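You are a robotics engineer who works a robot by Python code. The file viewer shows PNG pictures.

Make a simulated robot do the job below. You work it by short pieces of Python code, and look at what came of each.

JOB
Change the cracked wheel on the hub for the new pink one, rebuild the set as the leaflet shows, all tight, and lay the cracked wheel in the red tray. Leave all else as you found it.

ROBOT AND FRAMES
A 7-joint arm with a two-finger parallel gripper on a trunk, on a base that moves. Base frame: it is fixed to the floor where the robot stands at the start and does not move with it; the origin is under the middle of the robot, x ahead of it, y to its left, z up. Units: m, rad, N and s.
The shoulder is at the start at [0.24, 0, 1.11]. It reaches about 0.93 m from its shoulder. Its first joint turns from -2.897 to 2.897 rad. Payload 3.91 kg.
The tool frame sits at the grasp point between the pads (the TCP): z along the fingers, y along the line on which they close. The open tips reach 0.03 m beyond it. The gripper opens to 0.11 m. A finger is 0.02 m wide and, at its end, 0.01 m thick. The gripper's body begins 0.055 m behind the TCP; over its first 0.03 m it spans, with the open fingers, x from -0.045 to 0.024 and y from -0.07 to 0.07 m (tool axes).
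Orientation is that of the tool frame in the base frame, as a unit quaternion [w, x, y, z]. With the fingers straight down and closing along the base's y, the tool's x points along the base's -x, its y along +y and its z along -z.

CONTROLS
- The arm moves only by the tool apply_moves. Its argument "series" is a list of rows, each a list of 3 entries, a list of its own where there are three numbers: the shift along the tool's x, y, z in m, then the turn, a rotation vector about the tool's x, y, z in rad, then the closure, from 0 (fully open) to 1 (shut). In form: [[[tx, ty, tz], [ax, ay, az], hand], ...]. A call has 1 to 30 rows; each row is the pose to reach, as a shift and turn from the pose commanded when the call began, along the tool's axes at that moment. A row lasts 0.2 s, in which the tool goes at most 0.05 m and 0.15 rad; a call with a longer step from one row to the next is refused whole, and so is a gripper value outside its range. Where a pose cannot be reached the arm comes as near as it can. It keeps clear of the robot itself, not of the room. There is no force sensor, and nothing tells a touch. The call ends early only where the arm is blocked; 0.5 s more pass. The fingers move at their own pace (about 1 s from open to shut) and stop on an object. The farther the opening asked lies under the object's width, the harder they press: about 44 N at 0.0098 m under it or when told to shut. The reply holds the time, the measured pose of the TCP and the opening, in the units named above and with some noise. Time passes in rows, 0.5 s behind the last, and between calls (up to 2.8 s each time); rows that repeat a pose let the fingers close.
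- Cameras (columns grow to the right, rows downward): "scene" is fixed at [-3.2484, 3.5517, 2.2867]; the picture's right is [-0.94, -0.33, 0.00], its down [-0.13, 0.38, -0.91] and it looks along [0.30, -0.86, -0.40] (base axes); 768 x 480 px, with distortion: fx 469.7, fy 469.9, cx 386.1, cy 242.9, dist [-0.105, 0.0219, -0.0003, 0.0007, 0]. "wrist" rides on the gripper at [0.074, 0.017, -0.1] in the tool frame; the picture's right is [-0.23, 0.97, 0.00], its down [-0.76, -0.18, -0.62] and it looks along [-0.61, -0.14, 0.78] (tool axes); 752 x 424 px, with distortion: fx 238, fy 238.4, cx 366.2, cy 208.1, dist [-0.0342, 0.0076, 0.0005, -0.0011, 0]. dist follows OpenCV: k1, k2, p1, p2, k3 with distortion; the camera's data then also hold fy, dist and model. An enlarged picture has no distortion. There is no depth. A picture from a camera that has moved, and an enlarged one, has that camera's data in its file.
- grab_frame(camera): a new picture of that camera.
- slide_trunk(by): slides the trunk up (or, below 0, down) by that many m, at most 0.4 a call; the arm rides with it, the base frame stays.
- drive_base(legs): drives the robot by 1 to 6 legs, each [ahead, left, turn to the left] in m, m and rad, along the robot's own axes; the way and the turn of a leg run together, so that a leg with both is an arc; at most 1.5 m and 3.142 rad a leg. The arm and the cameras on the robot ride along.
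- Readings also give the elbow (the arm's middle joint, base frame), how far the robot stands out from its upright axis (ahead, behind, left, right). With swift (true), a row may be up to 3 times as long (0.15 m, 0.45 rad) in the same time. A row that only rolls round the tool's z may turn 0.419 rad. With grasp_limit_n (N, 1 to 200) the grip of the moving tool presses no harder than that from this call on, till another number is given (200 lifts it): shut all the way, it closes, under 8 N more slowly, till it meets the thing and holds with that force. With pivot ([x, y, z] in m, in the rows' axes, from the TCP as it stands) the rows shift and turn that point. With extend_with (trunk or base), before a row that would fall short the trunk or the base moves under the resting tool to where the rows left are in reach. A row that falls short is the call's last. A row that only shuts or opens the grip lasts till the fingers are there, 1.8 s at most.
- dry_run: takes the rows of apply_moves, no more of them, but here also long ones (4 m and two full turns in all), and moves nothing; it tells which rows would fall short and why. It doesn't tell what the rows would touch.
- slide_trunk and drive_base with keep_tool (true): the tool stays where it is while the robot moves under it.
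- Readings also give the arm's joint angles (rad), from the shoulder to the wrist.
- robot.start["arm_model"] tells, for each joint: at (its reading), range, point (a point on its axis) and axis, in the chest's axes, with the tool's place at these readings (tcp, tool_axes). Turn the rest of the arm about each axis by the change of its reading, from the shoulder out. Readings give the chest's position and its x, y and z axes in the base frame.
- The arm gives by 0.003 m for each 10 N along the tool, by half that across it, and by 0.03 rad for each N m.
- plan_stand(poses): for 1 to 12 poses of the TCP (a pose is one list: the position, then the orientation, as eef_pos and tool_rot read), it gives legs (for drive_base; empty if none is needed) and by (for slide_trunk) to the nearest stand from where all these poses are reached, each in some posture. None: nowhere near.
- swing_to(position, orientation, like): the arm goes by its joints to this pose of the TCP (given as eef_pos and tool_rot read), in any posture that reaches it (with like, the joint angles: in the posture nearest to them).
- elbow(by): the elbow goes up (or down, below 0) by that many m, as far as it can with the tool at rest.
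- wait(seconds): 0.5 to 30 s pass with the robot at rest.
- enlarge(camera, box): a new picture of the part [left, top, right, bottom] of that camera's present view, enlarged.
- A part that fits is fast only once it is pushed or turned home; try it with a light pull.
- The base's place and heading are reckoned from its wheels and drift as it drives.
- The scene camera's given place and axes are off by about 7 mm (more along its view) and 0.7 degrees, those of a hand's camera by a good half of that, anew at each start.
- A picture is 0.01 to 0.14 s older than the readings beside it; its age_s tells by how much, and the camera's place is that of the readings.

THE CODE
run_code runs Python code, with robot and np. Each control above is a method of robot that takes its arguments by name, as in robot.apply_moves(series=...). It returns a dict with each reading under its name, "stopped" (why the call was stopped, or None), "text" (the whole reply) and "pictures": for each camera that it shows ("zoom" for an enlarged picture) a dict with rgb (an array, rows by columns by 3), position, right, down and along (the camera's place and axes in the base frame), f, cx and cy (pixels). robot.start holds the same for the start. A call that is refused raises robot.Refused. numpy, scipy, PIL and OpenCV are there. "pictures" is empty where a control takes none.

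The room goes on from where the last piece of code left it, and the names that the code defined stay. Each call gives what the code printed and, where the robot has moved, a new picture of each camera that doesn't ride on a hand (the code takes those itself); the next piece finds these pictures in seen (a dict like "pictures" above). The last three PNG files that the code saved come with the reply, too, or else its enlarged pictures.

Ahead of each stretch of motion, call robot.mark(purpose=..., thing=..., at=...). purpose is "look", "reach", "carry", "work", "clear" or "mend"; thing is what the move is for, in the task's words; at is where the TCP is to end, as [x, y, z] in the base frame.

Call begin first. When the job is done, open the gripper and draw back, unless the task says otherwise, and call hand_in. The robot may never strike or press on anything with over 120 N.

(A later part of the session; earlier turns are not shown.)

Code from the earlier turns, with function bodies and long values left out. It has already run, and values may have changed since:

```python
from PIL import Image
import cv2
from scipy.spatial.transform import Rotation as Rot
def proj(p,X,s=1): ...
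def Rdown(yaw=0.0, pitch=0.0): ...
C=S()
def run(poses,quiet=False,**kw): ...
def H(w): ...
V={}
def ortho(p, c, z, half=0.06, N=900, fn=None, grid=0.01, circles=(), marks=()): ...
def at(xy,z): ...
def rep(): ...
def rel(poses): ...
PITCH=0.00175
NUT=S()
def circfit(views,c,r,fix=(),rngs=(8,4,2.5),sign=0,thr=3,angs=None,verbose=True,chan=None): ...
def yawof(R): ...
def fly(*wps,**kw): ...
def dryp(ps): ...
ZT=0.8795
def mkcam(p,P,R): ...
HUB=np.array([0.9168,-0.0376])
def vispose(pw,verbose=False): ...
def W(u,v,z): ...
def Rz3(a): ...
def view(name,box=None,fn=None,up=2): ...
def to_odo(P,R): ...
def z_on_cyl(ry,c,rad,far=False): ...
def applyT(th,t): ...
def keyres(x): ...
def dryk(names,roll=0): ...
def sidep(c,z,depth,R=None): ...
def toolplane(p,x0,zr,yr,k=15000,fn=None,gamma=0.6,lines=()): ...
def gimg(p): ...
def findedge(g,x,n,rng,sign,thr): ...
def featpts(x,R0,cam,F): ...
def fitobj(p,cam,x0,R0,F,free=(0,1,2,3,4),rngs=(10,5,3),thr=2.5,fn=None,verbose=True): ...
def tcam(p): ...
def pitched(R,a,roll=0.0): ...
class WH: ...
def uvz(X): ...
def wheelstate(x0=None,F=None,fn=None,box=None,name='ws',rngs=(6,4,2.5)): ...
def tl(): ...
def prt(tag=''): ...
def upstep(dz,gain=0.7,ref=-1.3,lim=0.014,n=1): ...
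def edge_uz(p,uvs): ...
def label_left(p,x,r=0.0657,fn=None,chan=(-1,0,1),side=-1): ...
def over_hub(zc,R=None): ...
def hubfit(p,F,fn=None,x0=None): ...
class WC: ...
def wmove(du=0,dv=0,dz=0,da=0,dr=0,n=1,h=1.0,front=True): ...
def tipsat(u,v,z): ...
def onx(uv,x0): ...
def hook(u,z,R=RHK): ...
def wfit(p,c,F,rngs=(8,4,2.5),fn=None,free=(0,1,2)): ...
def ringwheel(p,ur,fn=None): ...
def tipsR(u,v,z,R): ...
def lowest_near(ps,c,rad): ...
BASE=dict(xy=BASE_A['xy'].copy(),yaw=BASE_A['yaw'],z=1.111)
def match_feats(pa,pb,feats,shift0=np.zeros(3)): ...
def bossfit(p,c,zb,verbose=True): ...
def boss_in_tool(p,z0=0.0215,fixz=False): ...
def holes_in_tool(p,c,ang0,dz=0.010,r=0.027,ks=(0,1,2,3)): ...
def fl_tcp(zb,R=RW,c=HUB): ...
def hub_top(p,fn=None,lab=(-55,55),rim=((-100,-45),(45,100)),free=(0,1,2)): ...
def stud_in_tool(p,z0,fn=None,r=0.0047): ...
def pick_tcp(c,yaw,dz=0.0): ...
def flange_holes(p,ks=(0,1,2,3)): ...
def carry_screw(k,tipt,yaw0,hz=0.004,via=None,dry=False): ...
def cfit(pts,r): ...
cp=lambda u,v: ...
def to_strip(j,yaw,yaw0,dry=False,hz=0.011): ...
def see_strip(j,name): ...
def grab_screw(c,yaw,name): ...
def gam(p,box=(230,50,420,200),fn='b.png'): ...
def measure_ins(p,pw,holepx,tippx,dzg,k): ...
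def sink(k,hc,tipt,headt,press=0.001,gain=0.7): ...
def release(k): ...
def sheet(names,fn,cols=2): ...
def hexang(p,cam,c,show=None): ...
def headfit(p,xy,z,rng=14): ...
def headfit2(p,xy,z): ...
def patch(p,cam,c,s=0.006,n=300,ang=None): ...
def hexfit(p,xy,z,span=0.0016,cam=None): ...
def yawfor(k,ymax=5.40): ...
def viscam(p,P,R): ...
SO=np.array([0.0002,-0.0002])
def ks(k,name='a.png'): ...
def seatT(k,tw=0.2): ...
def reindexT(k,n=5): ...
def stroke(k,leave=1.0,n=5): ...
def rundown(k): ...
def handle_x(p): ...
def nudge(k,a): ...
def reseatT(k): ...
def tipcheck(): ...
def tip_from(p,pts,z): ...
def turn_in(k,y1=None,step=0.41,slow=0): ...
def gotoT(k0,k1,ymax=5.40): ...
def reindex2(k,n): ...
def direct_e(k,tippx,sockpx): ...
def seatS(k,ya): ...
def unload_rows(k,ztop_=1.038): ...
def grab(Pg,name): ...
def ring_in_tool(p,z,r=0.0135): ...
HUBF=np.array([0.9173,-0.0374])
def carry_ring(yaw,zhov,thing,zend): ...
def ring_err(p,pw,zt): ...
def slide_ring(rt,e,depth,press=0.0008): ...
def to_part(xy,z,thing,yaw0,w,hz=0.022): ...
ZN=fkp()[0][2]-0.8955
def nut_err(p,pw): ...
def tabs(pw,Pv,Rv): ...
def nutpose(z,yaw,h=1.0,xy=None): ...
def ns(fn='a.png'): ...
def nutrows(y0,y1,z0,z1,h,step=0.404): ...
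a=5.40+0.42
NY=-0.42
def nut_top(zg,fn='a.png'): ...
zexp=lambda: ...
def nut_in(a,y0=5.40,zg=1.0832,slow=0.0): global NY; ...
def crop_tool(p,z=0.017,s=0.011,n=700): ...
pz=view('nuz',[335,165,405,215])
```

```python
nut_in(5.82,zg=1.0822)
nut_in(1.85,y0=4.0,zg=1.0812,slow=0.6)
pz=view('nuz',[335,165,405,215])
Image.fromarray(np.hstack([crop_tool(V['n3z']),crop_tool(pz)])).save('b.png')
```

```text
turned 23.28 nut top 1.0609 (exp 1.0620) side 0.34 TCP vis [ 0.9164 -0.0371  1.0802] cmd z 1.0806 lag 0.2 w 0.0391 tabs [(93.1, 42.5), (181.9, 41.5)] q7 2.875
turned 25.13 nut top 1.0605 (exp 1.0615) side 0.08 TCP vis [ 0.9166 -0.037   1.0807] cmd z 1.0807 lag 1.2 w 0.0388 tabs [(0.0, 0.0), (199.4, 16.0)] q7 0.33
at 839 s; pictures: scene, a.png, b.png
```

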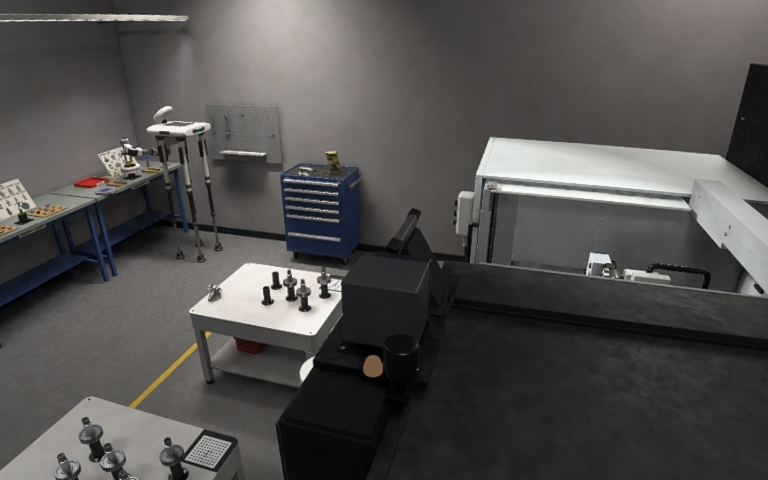

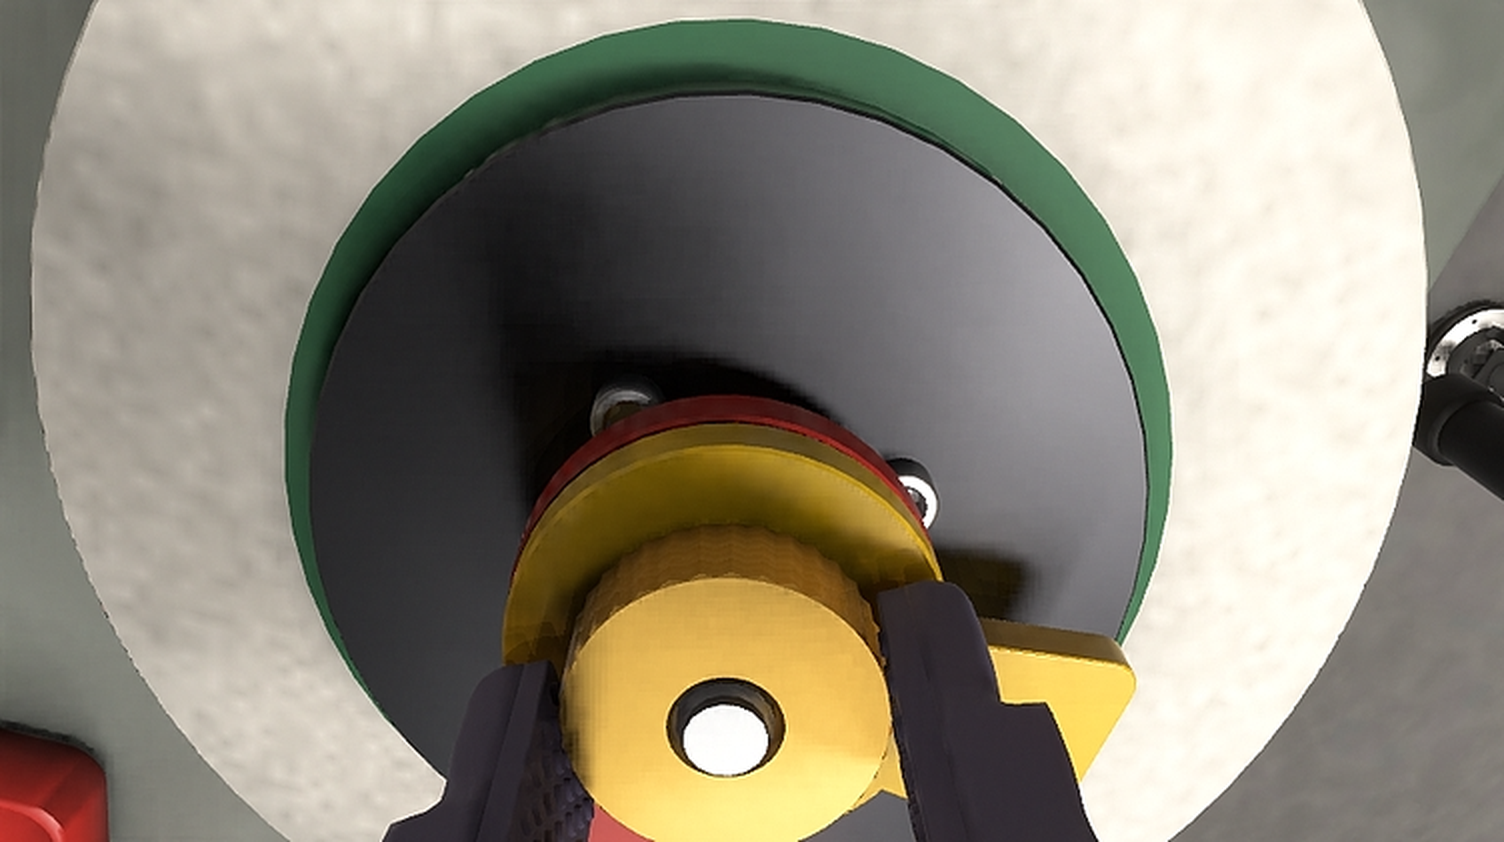

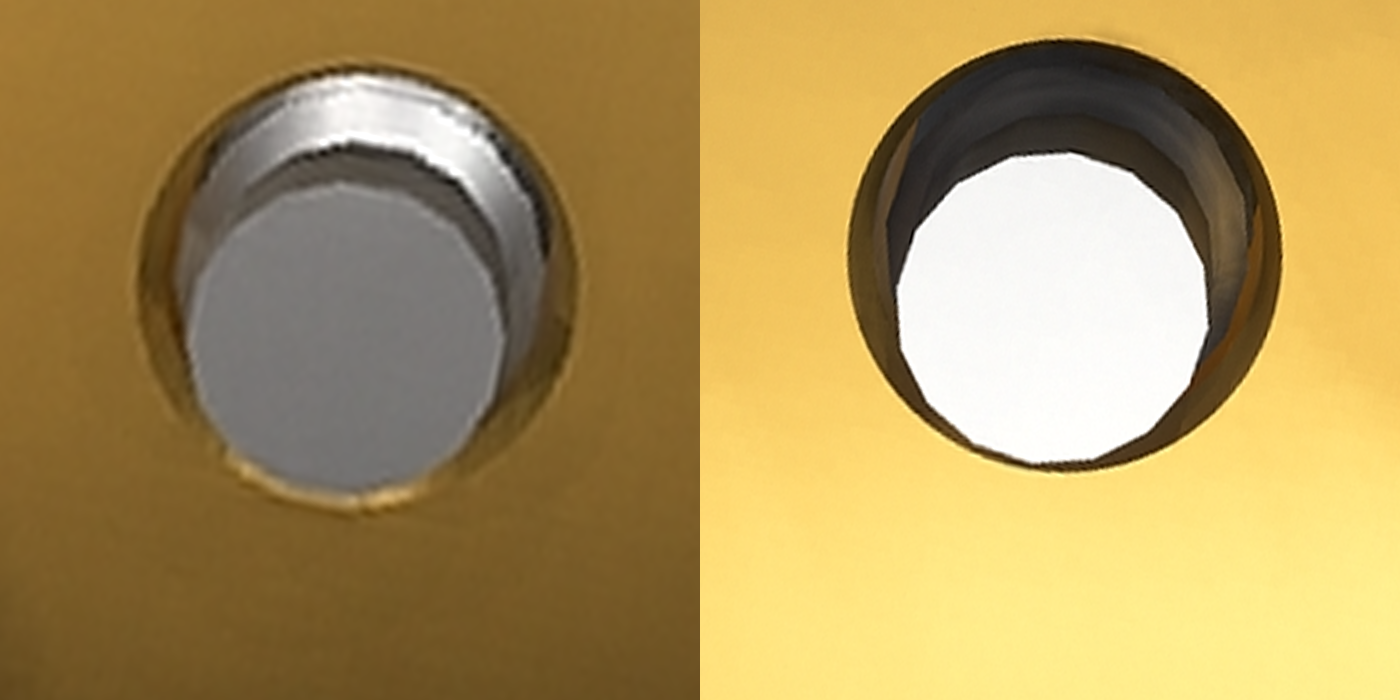

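```python
import inspect
def nut_more(a):
    global NY
    z=C.p[2]
    run(nutrows(NY,NY-a,z,z-min(a,0.8)/2/np.pi*PITCH*0.5,1.0,0.2),quiet=True);NY-=a;NUT.in_+=a
    return nut_top(zexp())
robot.mark(purpose="work",thing="brass nut",at=[0.918,-0.038,1.080])
nut_more(0.8)
```

```text
turned 25.93 nut top 1.0608 (exp 1.0613) side 0.05 TCP vis [ 0.917  -0.0376  1.0806] cmd z 1.0806 lag 15.4 w 0.0391 tabs [(103.6, 4.5), (184.7, 43.25)] q7 1.103
at 840 s; pictures: scene, a.png
```

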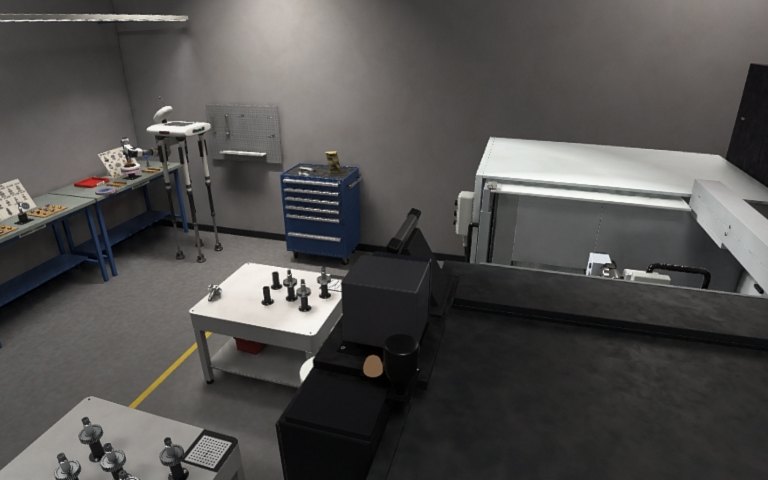

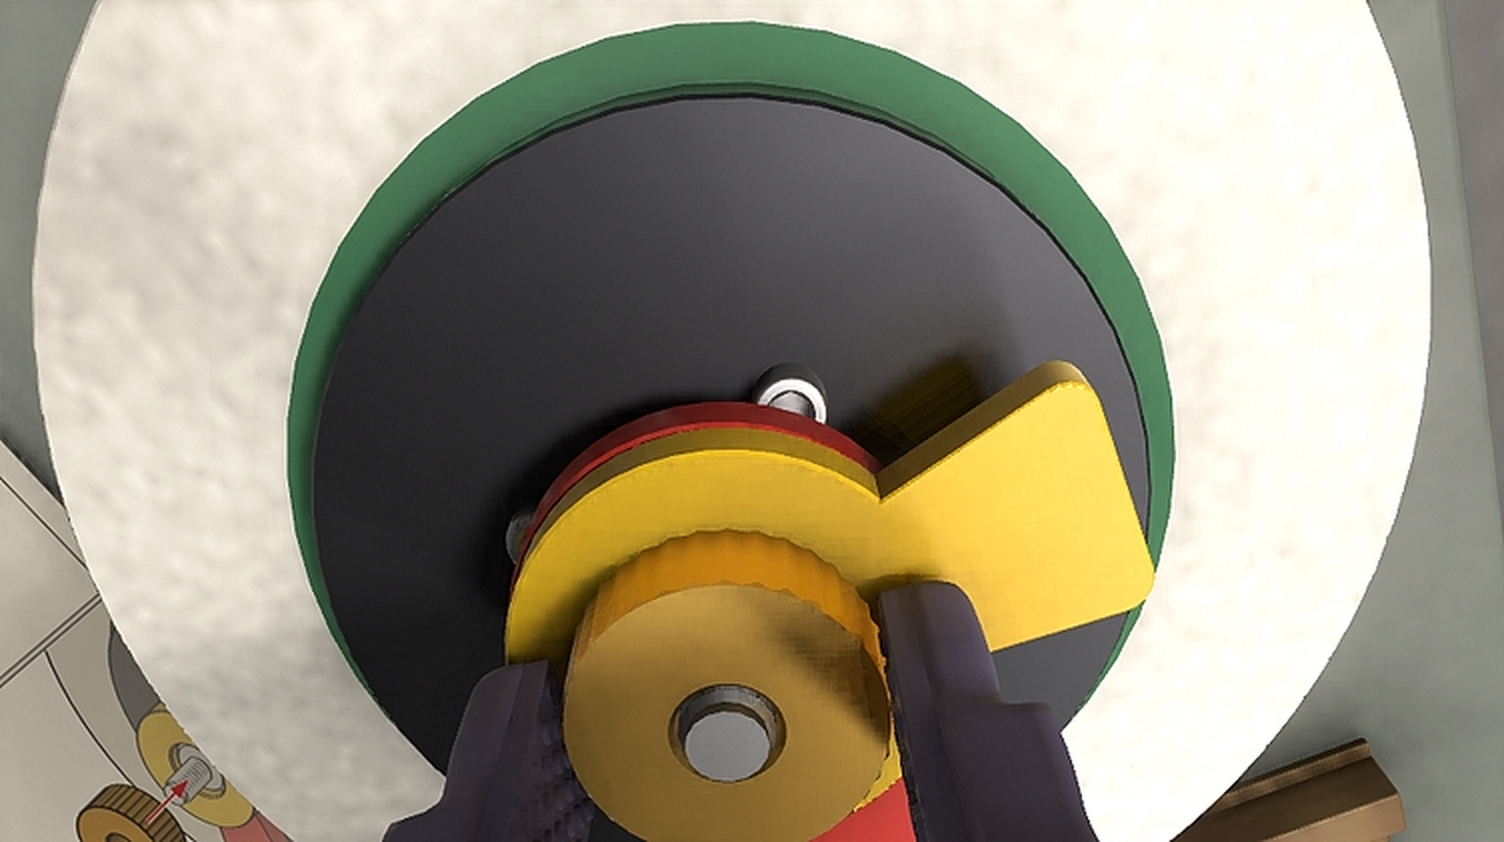

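```python
for i,(p,R,dp,dr,r) in enumerate(C.log[:22]):
    print(i,r['time'],p.round(4),round(yawof(R),2),(dp*1000).round(1),(dr*1000).round(1),r['gripper_width'])
print('---')
for i,(p,R,dp,dr,r) in enumerate(C.log[-5:]):
    print(i,r['time'],p.round(4),round(yawof(R),2),(dp*1000).round(1),(dr*1000).round(1),r['gripper_width'])
```

```text
0 4.3 [ 0.8214 -0.2398  1.2194] 0.3 [ 0.4 -2.3 -0.3] [-0.2  0.9 -7.4] 0.1102
1 6.1 [ 0.9156 -0.0379  1.1339] -0.2 [ 2.4 -0.7 -0.6] [-3.8  2.4 -4.3] 0.0699
2 7.4 [ 0.9174 -0.0376  1.0795] -0.35 [ 0.1 -1.3 -0.6] [ 3.6 -2.7 -1.7] 0.0517
3 8.4 [ 0.9174 -0.0378  1.0795] -0.35 [-0.7 -0.5 -0.9] [ 3.2 -4.6  0.3] 0.0391
4 10.5 [ 0.9174 -0.0378  1.0803] 2.45 [-1.1  0.2 -0.3] [0.8 8.2 4.5] 0.0391
5 12.5 [ 0.9174 -0.0378  1.0811] -0.98 [-0.5 -2.4 -0.6] [-0.1 -4.5 -2.3] 0.0391
6 20.2 [ 0.9174 -0.0378  1.0846] -0.98 [ 0.4 -1.4 -2. ] [-1.9 -3.5  0.4] 0.0392
7 27.9 [ 0.9174 -0.0378  1.0862] -0.98 [-0.7 -2.5 -2.3] [-2.7 -0.8 -4. ] 0.0392
8 35.6 [ 0.9174 -0.0378  1.0878] -0.98 [-1.8 -0.9 -2. ] [-1.8  0.9 -0.5] 0.0389
9 44.0 [ 0.9174 -0.0378  1.0894] -0.98 [-0.9  0.2  0.6] [-0.  0. -5.] 0.0388
10 44.7 [ 0.9174 -0.0378  1.0924] -0.98 [-0.5 -0.4 -0.5] [-0.  0. -5.] 0.0388
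11 49.5 [ 0.835 -0.44   0.917] -3.08 [-3.2 -0.4 -0.6] [ 2.   0.1 -6. ] 0.0388
12 50.2 [ 0.835  -0.44    0.9112] -3.08 [-2.3 -0.6  1.5] [ 0.1 -4.  -6. ] 0.0388
13 51.0 [ 0.835  -0.44    0.9112] -3.08 [-1.4 -0.5  1.4] [ 2.1 -1.9 -6. ] 0.0559
14 54.5 [ 0.9168 -0.0376  1.115 ] -3.08 [-0.5 -3.3  0.2] [ 0.2 -6.  -6. ] 0.0734
15 56.0 [ 0.9167 -0.0377  1.0708] -3.08 [-1.  -1.7 -0.3] [ 2.2 -5.9 -6. ] 0.0667
16 57.3 [ 0.9167 -0.0377  1.0708] -3.08 [-1.  -1.7 -0.3] [ 0.2 -6.  -6. ] 0.0567
17 58.7 [ 0.9167 -0.0377  1.108 ] -3.08 [-1.2 -0.8  1.4] [ 0.2 -6.  -6. ] 0.0567
18 62.6 [ 0.852  -0.52    0.9116] -3.08 [-1.7 -0.1  2.7] [ 1.9  2.1 -4. ] 0.0567
19 63.4 [ 0.852  -0.52    0.9116] -3.08 [-1.2 -0.8 -0.8] [ 1.9  2.1 -4. ] 0.0687
20 67.7 [ 0.9167 -0.0377  1.0628] 1.63 [-1.6 -0.6  0.7] [-0.  -0.  -0.6] 0.0687
21 68.9 [ 0.9167 -0.0377  1.0624] 1.63 [-1.2 -0.6  1.1] [ 1.5 -1.4 -0.6] 0.0568
---
0 824.1 [ 0.9181 -0.0377  1.0809] -0.42 [-1.9 -3.8 -1.4] [ 2.4  1.5 -1.1] 0.039
1 832.2 [ 0.9181 -0.0377  1.0808] 0.36 [-1.6 -4.2 -1. ] [ 0.   0.  -4.3] 0.0391
2 833.1 [ 0.9181 -0.0377  1.0806] -0.42 [-1.7 -3.9 -1. ] [ 2.  -0.4 -3. ] 0.0391
3 839.0 [ 0.9181 -0.0377  1.0807] 2.15 [-3.1 -3.1 -0.3] [ 1.1  6.2 -4.5] 0.0388
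4 840.4 [ 0.9181 -0.0377  1.0806] 1.35 [-1.5 -2.4  0.3] [ 3.8 -4.7 11. ] 0.0391
at 840 s; pictures: none, as the robot has not moved
```

```python
z=C.p[2]
run(nutrows(NY,NY-0.3,z,z,1.0,0.15),quiet=True);NY-=0.3;NUT.in_+=0.3
nut_top(zexp())
print(C.log[-1][3]*1000)
```

```text
turned 26.23 nut top 1.0607 (exp 1.0612) side 0.13 TCP vis [ 0.9163 -0.039   1.0806] cmd z 1.0806 lag 12.7 w 0.0391 tabs [(88.9, 0.5), (184.1, 42.0)] q7 1.415
[ 2.7324 -0.728   6.1489]
at 841 s; pictures: scene, a.png
```

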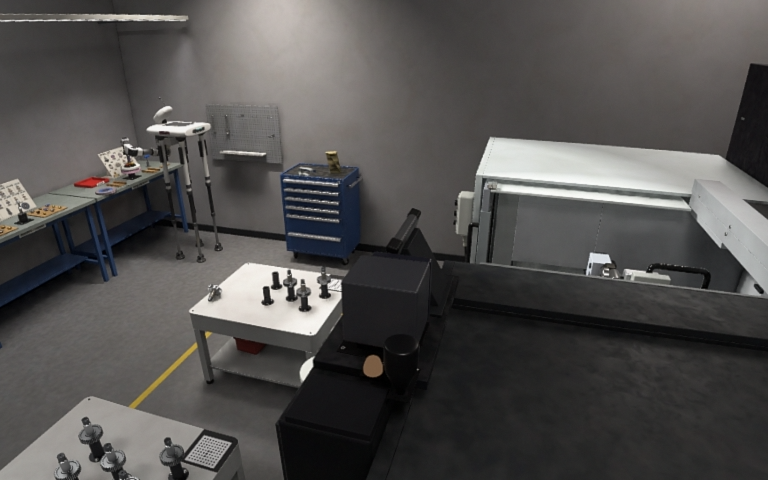

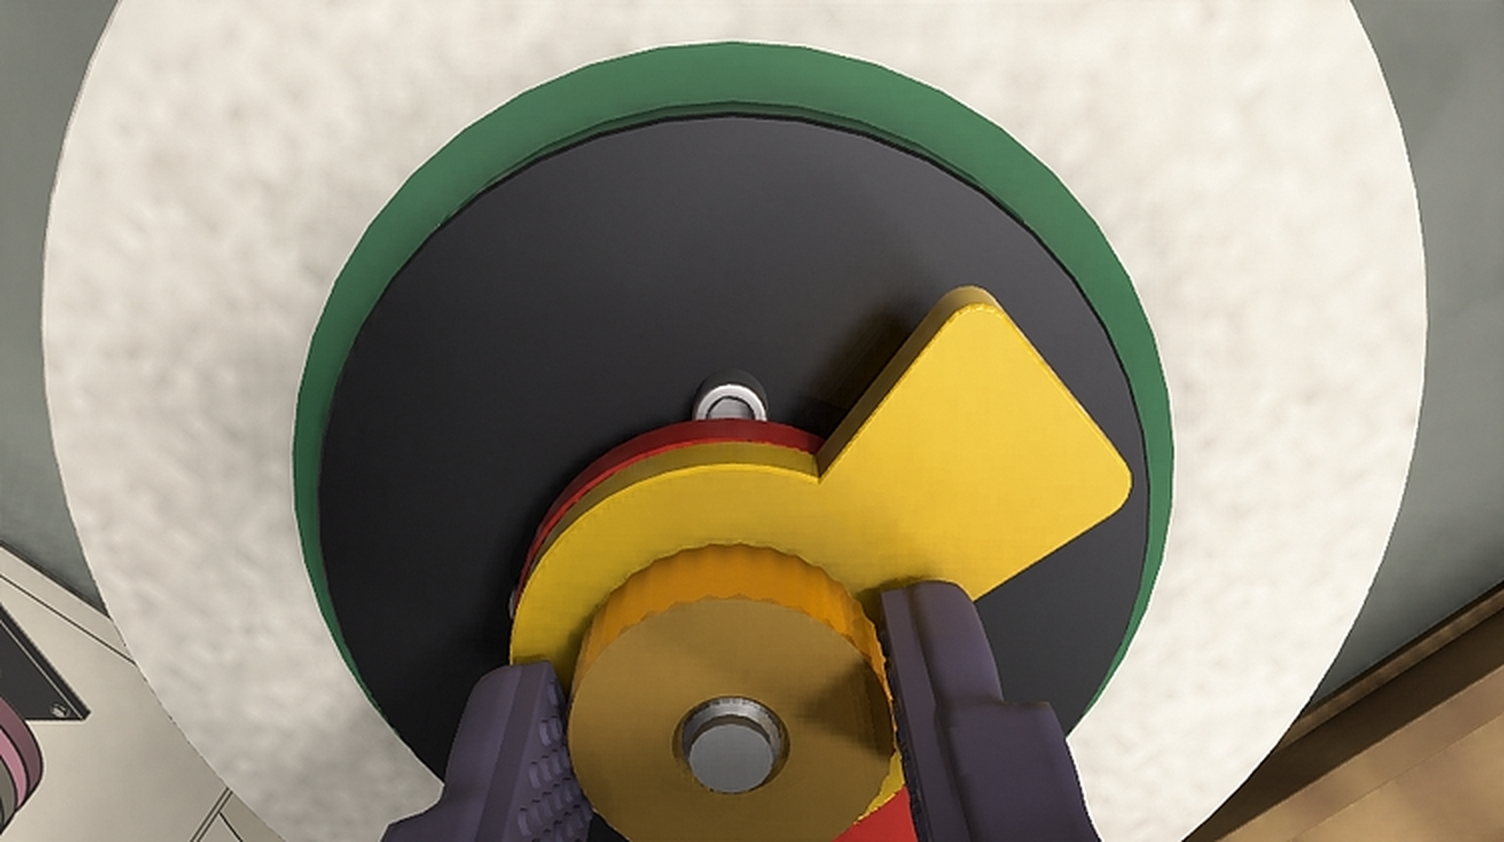

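```python
V['nu_a']=V['nu'];V['nuw_a']=V['nuw']
z=C.p[2]
run(nutrows(NY,NY-0.6,z,z-0.0001,1.0,0.2),quiet=True);NY-=0.6;NUT.in_+=0.6
nut_top(zexp())
print(C.log[-1][3]*1000)
sheet(['nu_a','nu'],'b.png')
```

```text
turned 26.83 nut top 1.0607 (exp 1.0611) side 0.23 TCP vis [ 0.9157 -0.0381  1.0804] cmd z 1.0805 lag 17.2 w 0.0392 tabs [(104.6, 23.5), (182.7, 39.25)] q7 2.012
[ 0.     0.    11.838]
at 842 s; pictures: scene, a.png, b.png
```

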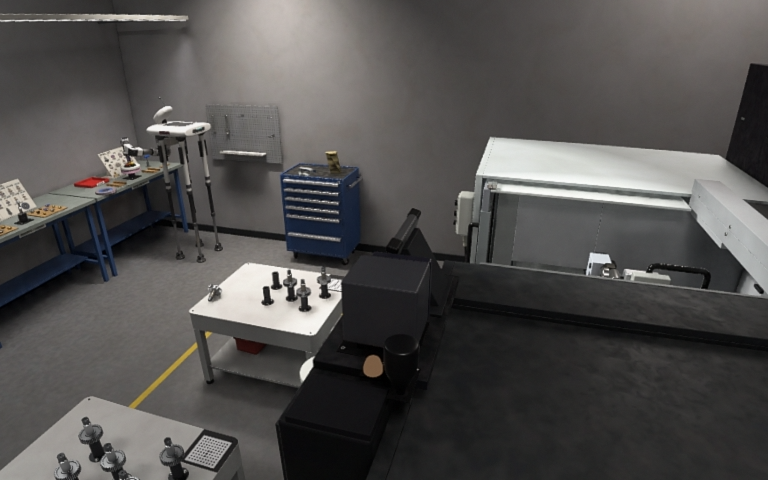

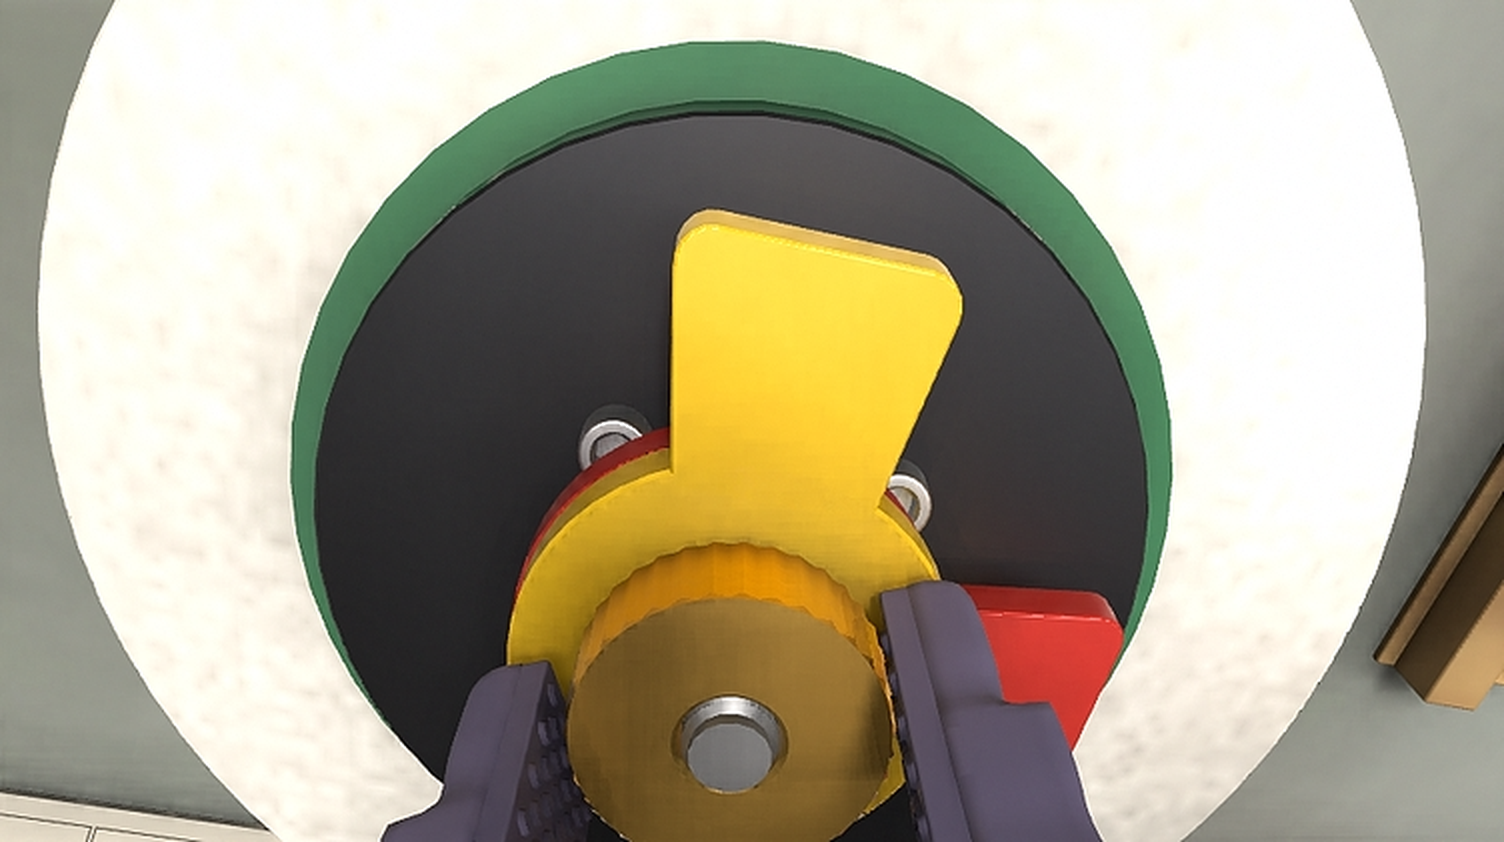

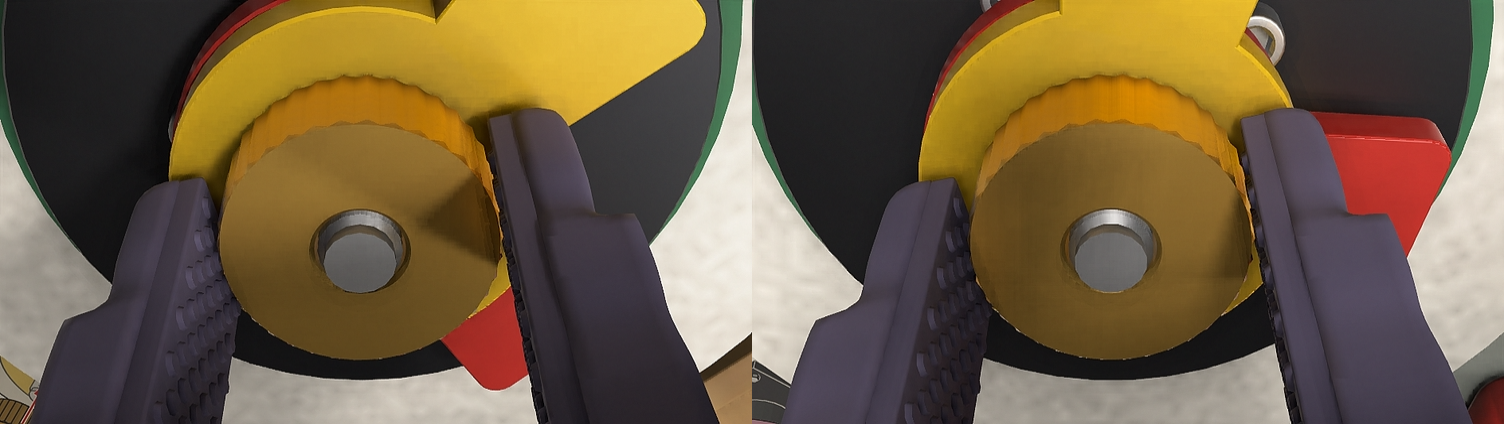

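```python
CW=W(-0.101,0.475,ZT);TRC=W(0.28,0.295,ZT);print(CW,TRC)
def gp(c,yaw,z): 
    return (at(c[:2]+0.069*np.array([-np.sin(yaw),np.cos(yaw)]),z),Rdown(yaw),0.2)
for dy in (0.22,0.28,0.34):
    sh=np.array([0,-dy,0])
    ps=[(at(HUB,1.16),C.R,0.5)]+[(p+sh,R,h) for p,R,h in [gp(CW,1.2,1.05),gp(CW,1.2,0.911),gp(CW,1.2,0.97),gp(TRC,0.845,0.97),gp(TRC,0.845,0.915)]]
    print(dy);dryp(ps)
z=robot.enlarge(camera="scene",box=[50,110,210,210])['pictures']['zoom'];Image.fromarray(z['rgb']).save('a.png')
```

```text
[0.7875 0.4305 0.8795] [1.1786 0.2737 0.8795]
0.22
would fall short: row 3, 4 (row 3: the arm would meet the robot's body; short by 0.104 m and 0.0 rad; another posture of the arm reaches the last pose; with extend_with the robot looks for a place from which the rows are in reach)
0.28
would fall short: row 2, 3, 4 (row 2: the arm would meet the robot's body; short by 0.044 m and 0.105 rad; another posture of the arm reaches the last pose; with extend_with the robot looks for a place from which the rows are in reach)
0.34
would fall short: row 2, 3, 4 (row 2: the arm would meet the robot's body; short by 0.034 m and 0.087 rad; another posture of the arm reaches the last pose; with extend_with the robot looks for a place from which the rows are in reach)
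at 842 s; pictures: scene, a.png
```

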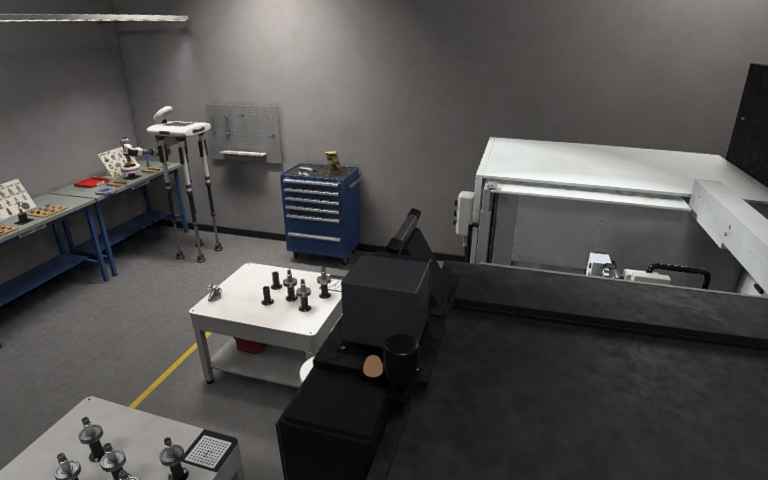

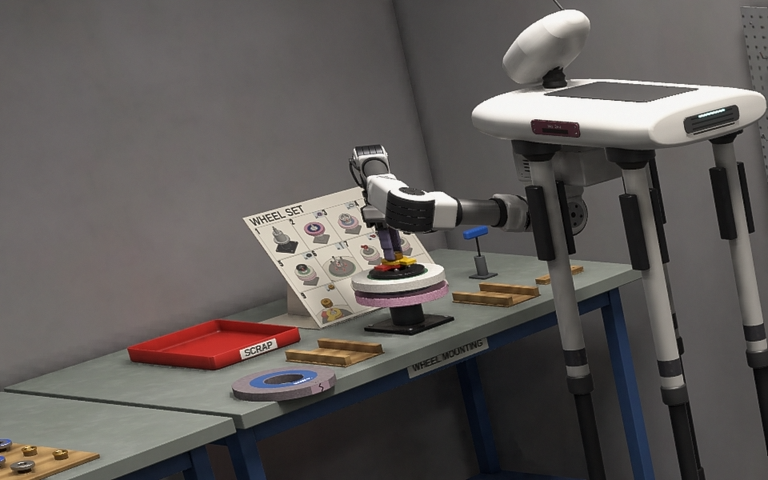

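```python
for dx,dy in ((0,0.42),(0,0.5),(0,0.58),(-0.03,0.5),(-0.03,0.58)):
  for y1,y2 in ((0.845,0.845),(0.3,0.845),(0.0,0.845),(2.416,2.416)):
    sh=np.array([-dx,-dy,0])
    ps=[(at(HUB,1.16),C.R,0.5)]+[(p+sh,R,h) for p,R,h in [gp(CW,y1,1.05),gp(CW,y1,0.911),gp(CW,y1,0.97),gp(TRC,y2,0.97),gp(TRC,y2,0.915)]]
    print(dx,dy,y1,y2,end=' ');print(robot.dry_run(series=rel(ps))['text'][:130])
```

```text
0 0.42 0.845 0.845 would fall short: row 3, 4 (row 3: the arm would meet the robot's body; short by 0.081 m and 0.0 rad; another posture of the arm r
0 0.42 0.3 0.845 every row is in reach
0 0.42 0.0 0.845 every row is in reach
0 0.42 2.416 2.416 would fall short: row 2, 3, 4 (row 2: joint 4 at its end (1 is at the shoulder); short by 0.006 m and 0.052 rad; another posture o
0 0.5 0.845 0.845 would fall short: row 3, 4 (row 3: joint 4 at its end (1 is at the shoulder); short by 0.14 m and 0.0 rad; another posture of the 
0 0.5 0.3 0.845 every row is in reach
0 0.5 0.0 0.845 every row is in reach
0 0.5 2.416 2.416 would fall short: row 2, 3, 4, 5 (row 2: joint 4 at its end (1 is at the shoulder); short by 0.042 m and 0.349 rad; another postur
0 0.58 0.845 0.845 would fall short: row 2, 3, 4, 5 (row 2: joint 4 at its end (1 is at the shoulder); short by 0.042 m and 0.07 rad; another posture
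0 0.58 0.3 0.845 would fall short: row 2, 3, 4 (row 2: joint 4 at its end (1 is at the shoulder); short by 0.007 m and 0.0 rad; another posture of 
0 0.58 0.0 0.845 would fall short: row 3, 4 (row 3: joint 4 at its end (1 is at the shoulder); short by 0.093 m and 0.0 rad; another posture of the
0 0.58 2.416 2.416 would fall short: row 2, 3, 4, 5 (row 2: joint 4 at its end (1 is at the shoulder); short by 0.064 m and 0.471 rad; another postur
-0.03 0.5 0.845 0.845 every row is in reach
-0.03 0.5 0.3 0.845 every row is in reach
-0.03 0.5 0.0 0.845 every row is in reach
-0.03 0.5 2.416 2.416 would fall short: row 2, 3, 4 (row 2: joint 4 at its end (1 is at the shoulder); short by 0.015 m and 0.14 rad; another posture of
-0.03 0.58 0.845 0.845 would fall short: row 2, 3, 4 (row 2: joint 4 at its end (1 is at the shoulder); short by 0.015 m and 0.035 rad; another posture o
-0.03 0.58 0.3 0.845 every row is in reach
-0.03 0.58 0.0 0.845 every row is in reach
-0.03 0.58 2.416 2.416 would fall short: row 2, 3, 4, 5 (row 2: joint 4 at its end (1 is at the shoulder); short by 0.034 m and 0.262 rad; another postur
at 842 s; pictures: scene
```

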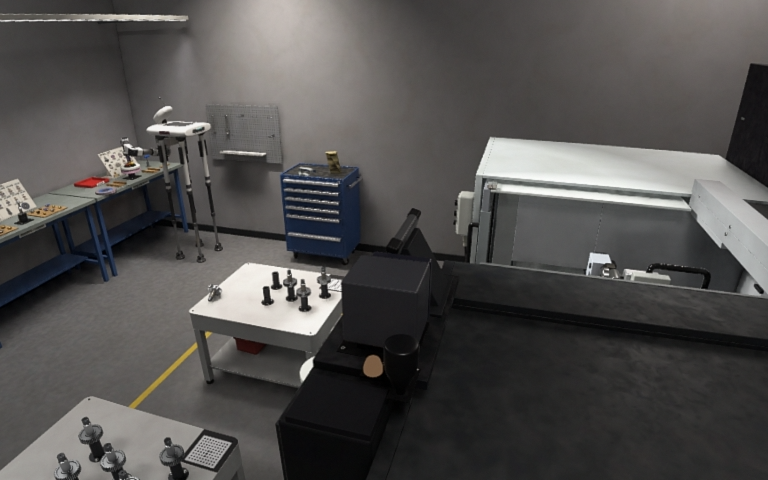

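```python
robot.mark(purpose="clear",thing="brass nut",at=[0.918,-0.038,1.15])
ps=[(C.p.copy(),C.R.copy(),H(0.056))]
run(ps,quiet=True)
print(C.r['gripper_width'])
fly((at(C.p,1.105),None,H(0.062),0.02),(at(C.p,1.15),None,H(0.09),0.04))
pw=view('fin1',[220,30,520,199],'a.png');Pv,Rv,d=vispose(pw,True);print(d,tabs(pw,Pv,Rv))
p=view('fin1w',None,'b.png')
```

```text
0.0562
rows 5
t 844.9 cmd [ 0.9181 -0.0377  1.15  ] dp mm [-3.1 -4.9 -0.8] dr [-0.002 -0.    -0.009] w 0.09 q [-1.433, 1.836, 1.19, 1.993, 1.164, 1.792, 2.047] cz 1.1549
circle [ 0.9179 -0.0377  1.0104  0.0657] n 120 inl 120 med 0.048
[-0.0011  0.0001 -0.0002] [(93.5, 42.75), (183.0, 39.75)]
at 845 s; pictures: scene, a.png, b.png
```

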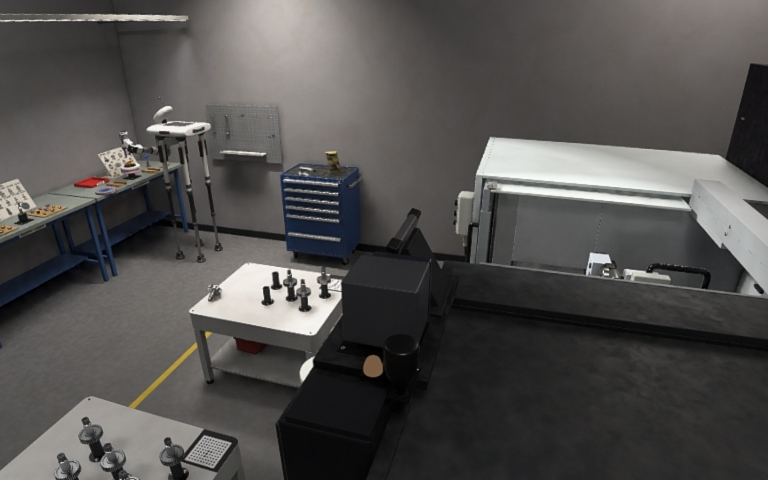

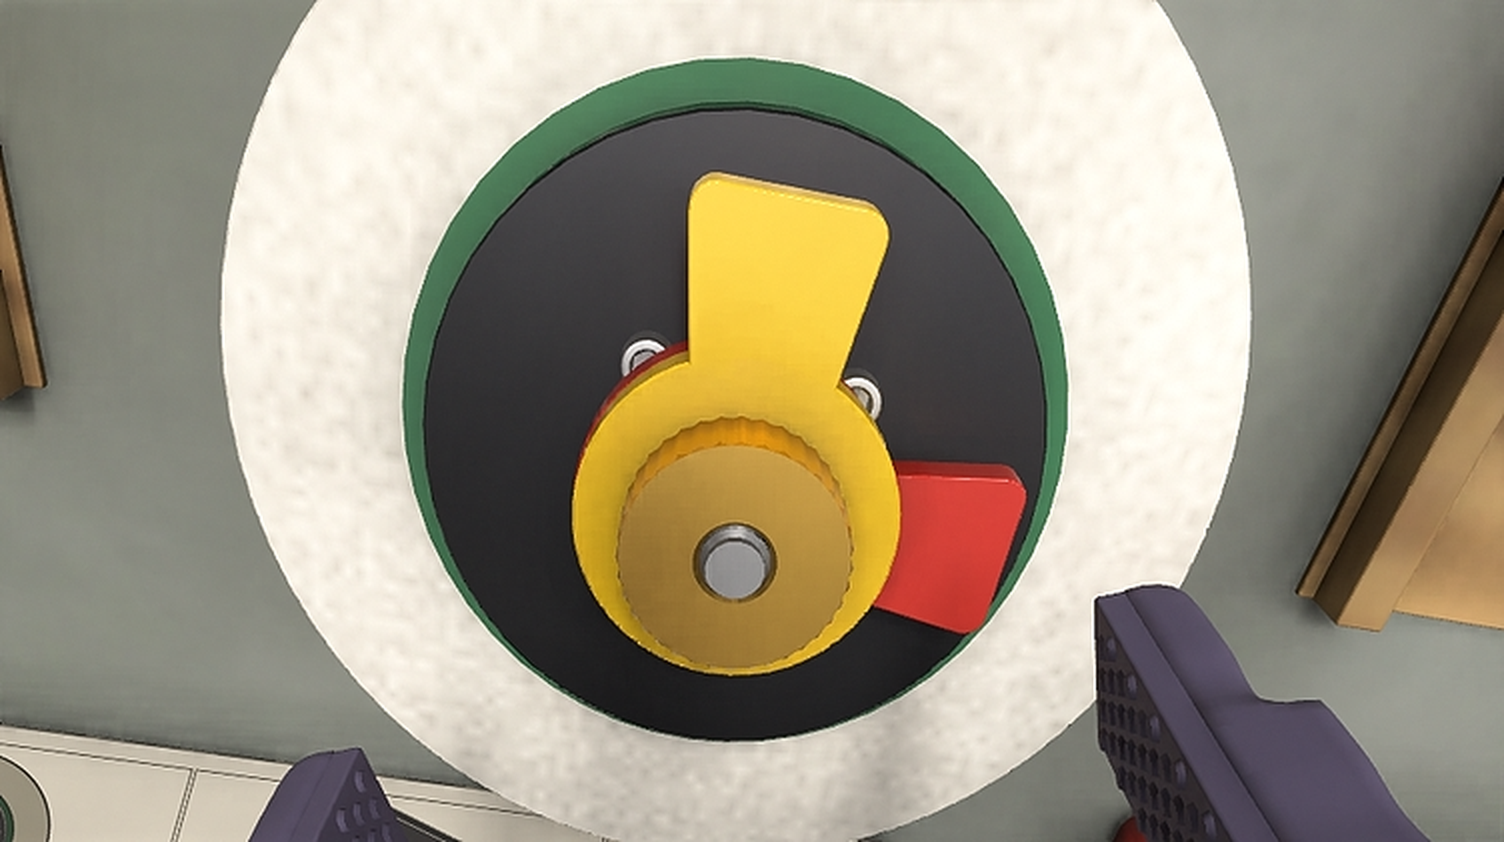

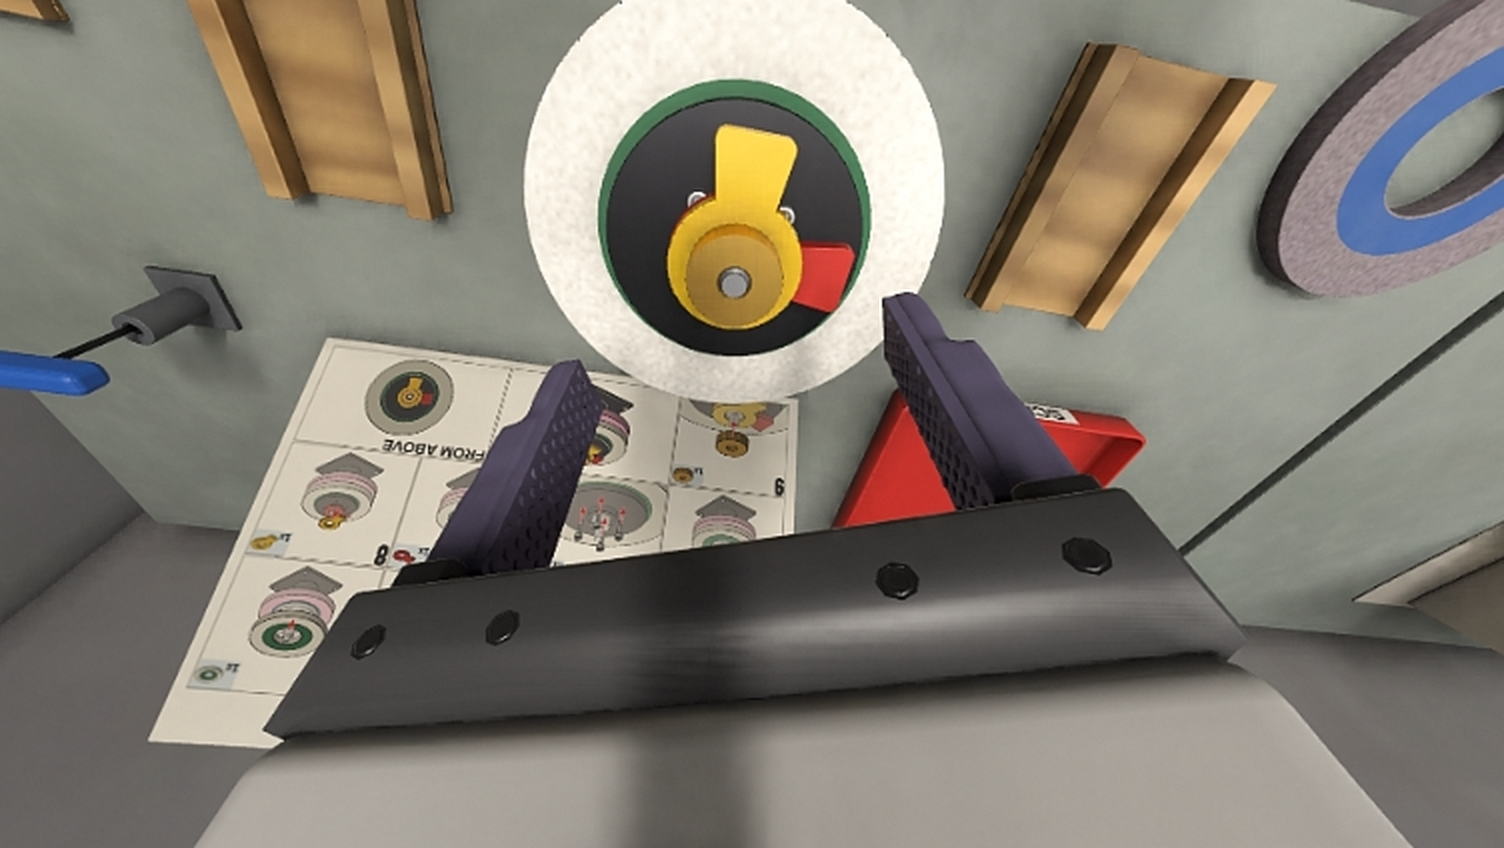

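```python
dx,dy=-0.03,0.47
sh=np.array([-dx,-dy,0])
ps=[(p+sh,R,h) for p,R,h in [gp(CW,0.4,1.0),gp(CW,0.4,0.911),gp(CW,0.4,0.97),gp(TRC,0.845,0.97),gp(TRC,0.845,0.915)]]
t=robot.dry_run(series=rel(ps))['text'];print(t)
assert 'every row' in t
robot.mark(purpose="reach",thing="cracked wheel",at=[0.888,0.432,1.15])
r0=C.r;B0=BASE
r=robot.drive_base(legs=[[dx,dy,0.0]]);print(r['text'])
# odometry -> new BASE
a0=np.array(r0['robot x, y, heading']);a1=np.array(r['robot x, y, heading'])
dth=a1[2]-a0[2];dloc=Rz3(-a0[2])[:2,:2]@(a1[:2]-a0[:2])
org0=B0['xy']-Rz3(B0['yaw'])[:2,:2]@np.array([0.137,0]);org1=org0+Rz3(B0['yaw'])[:2,:2]@dloc
BASE=dict(xy=org1+Rz3(B0['yaw']+dth)[:2,:2]@np.array([0.137,0]),yaw=B0['yaw']+dth,z=B0['z'])
Rr=Rz3(dth);C.p=np.r_[BASE['xy'],0]+Rr@(C.p-np.r_[B0['xy'],0]);C.R=Rr@C.R;C.r=r;C.q=np.array(r['joint angles']);C.log.append((C.p.copy(),C.R.copy(),np.zeros(3),np.zeros(3),r))
rep();print(BASE,C.p)
p=view('cw0',None,'a.png')
```

```text
every row is in reach
time: 849.1
eef_pos: [0.882, 0.4185, 1.1496]
tool_rot: [0.0, -0.217, 0.976, 0.0]
gripper_width: 0.09
joint angles: [-1.433, 1.834, 1.19, 1.993, 1.164, 1.792, 2.047]
elbow: [0.5836, 0.6059, 1.2636]
trunk travel left (down, up): [-0.67, 0.012]
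robot x, y, heading: [0.2663, 0.2669, 0.003]
stands out: [0.666, 0.34, 0.409, 0.34]
chest position: [0.407, 0.2686, 1.1555]
chest axes: [[1.0, 0.0012, 0.0], [-0.0012, 1.0, 0.0003], [0.0, -0.0003, 1.0]]
FK [0.8763 0.4238 1.1499] err mm [-1.46 -1.13 -0.13] rot mrad [-2.1 -0.  -0.8] w 0.09 q [-1.433  1.834  1.19   1.993  1.164  1.792  2.047] [0.407, 0.2686, 1.1555]
{'xy': array([0.4032, 0.2685]), 'yaw': np.float64(0.012908869696653048), 'z': 1.111} [0.8778 0.4249 1.15  ]
at 849 s; pictures: scene, a.png
```

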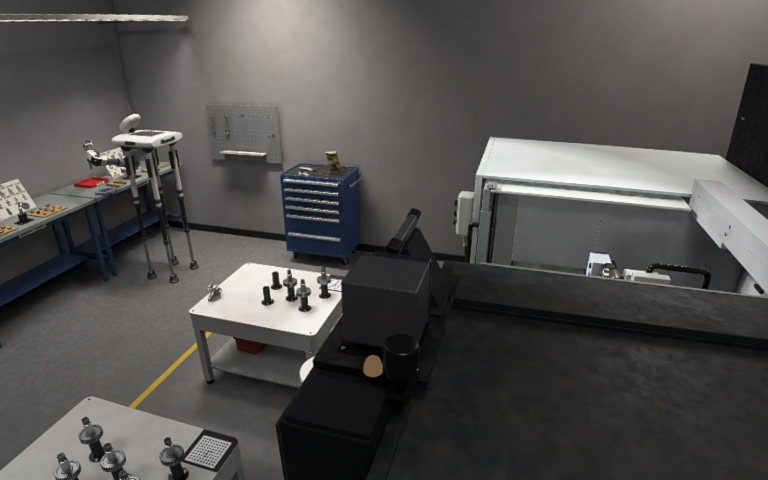

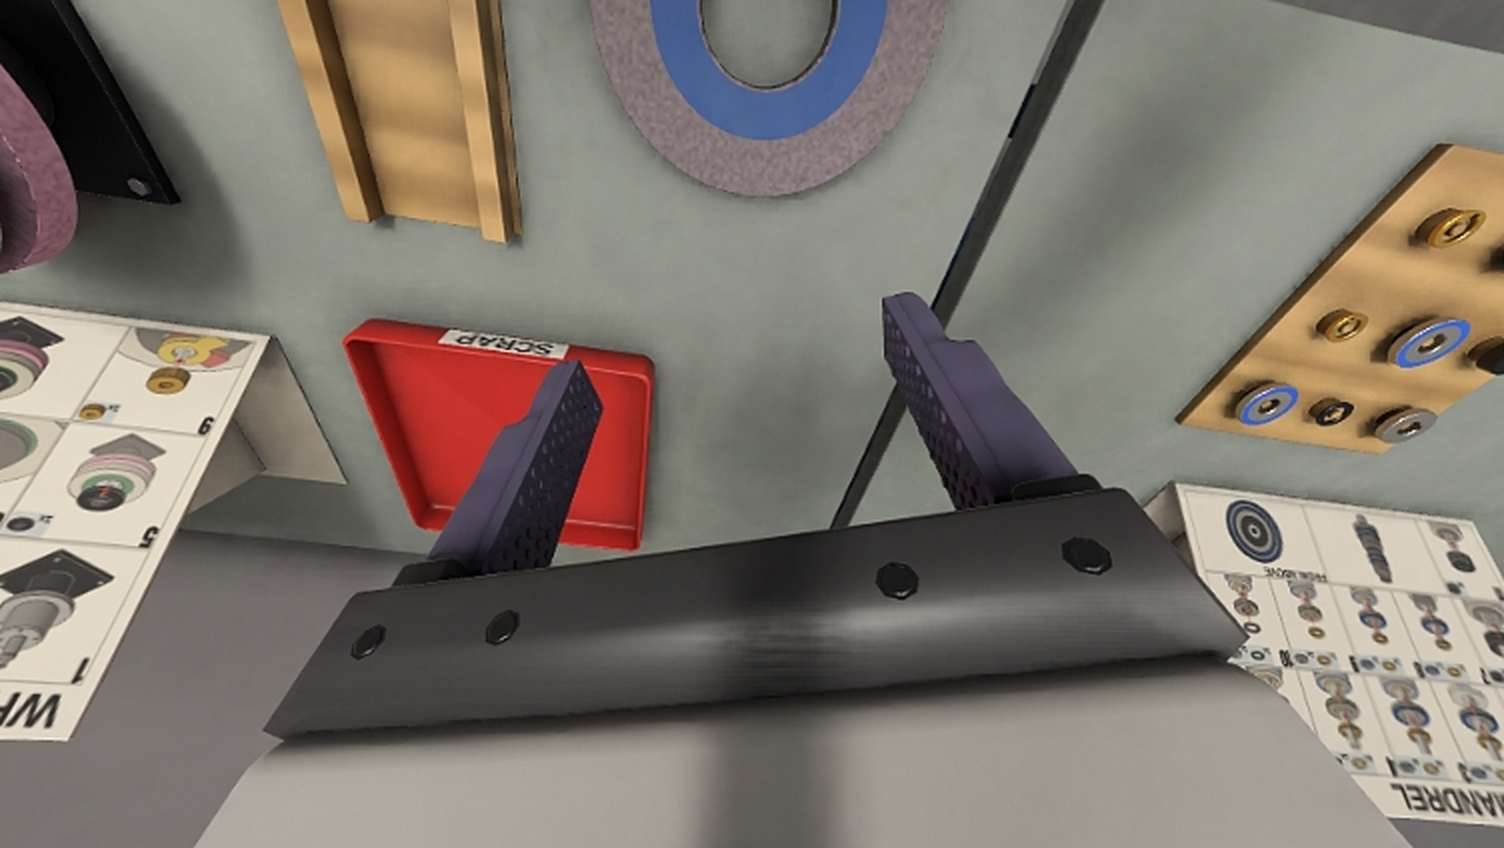

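```python
pt=view('tr0',[150,140,350,290],'a.png')
pw=view('cw1',[280,0,490,118])
ortho(pt,TRC,0.9125,half=0.17,N=1000,fn='b.png',grid=0.02)
x=circfit([pw],at(CW,0.8995),0.0657,fix='zr',rngs=(40,15,5),chan=None)
x2=circfit([pw],x[:3],0.1,fix='z',rngs=(10,5,2.5))
x3=circfit([pw],x[:3],0.038,fix='z',rngs=(8,4,2.5))
ortho(pw,x[:3],0.8995,half=0.12,N=900,fn='c.png',grid=0.02,circles=[(x[0],x[1],0.1),(x[0],x[1],0.038),(x[0],x[1],0.0657)])
```

```text
circle [0.7825 0.4224 0.8995 0.0657] n 62 inl 62 med 0.068
circle [0.7825 0.4223 0.8995 0.0992] n 60 inl 57 med 0.052
circle [0.7824 0.4223 0.8995 0.038 ] n 63 inl 63 med 0.024
at 849 s; pictures: a.png, b.png, c.png
```

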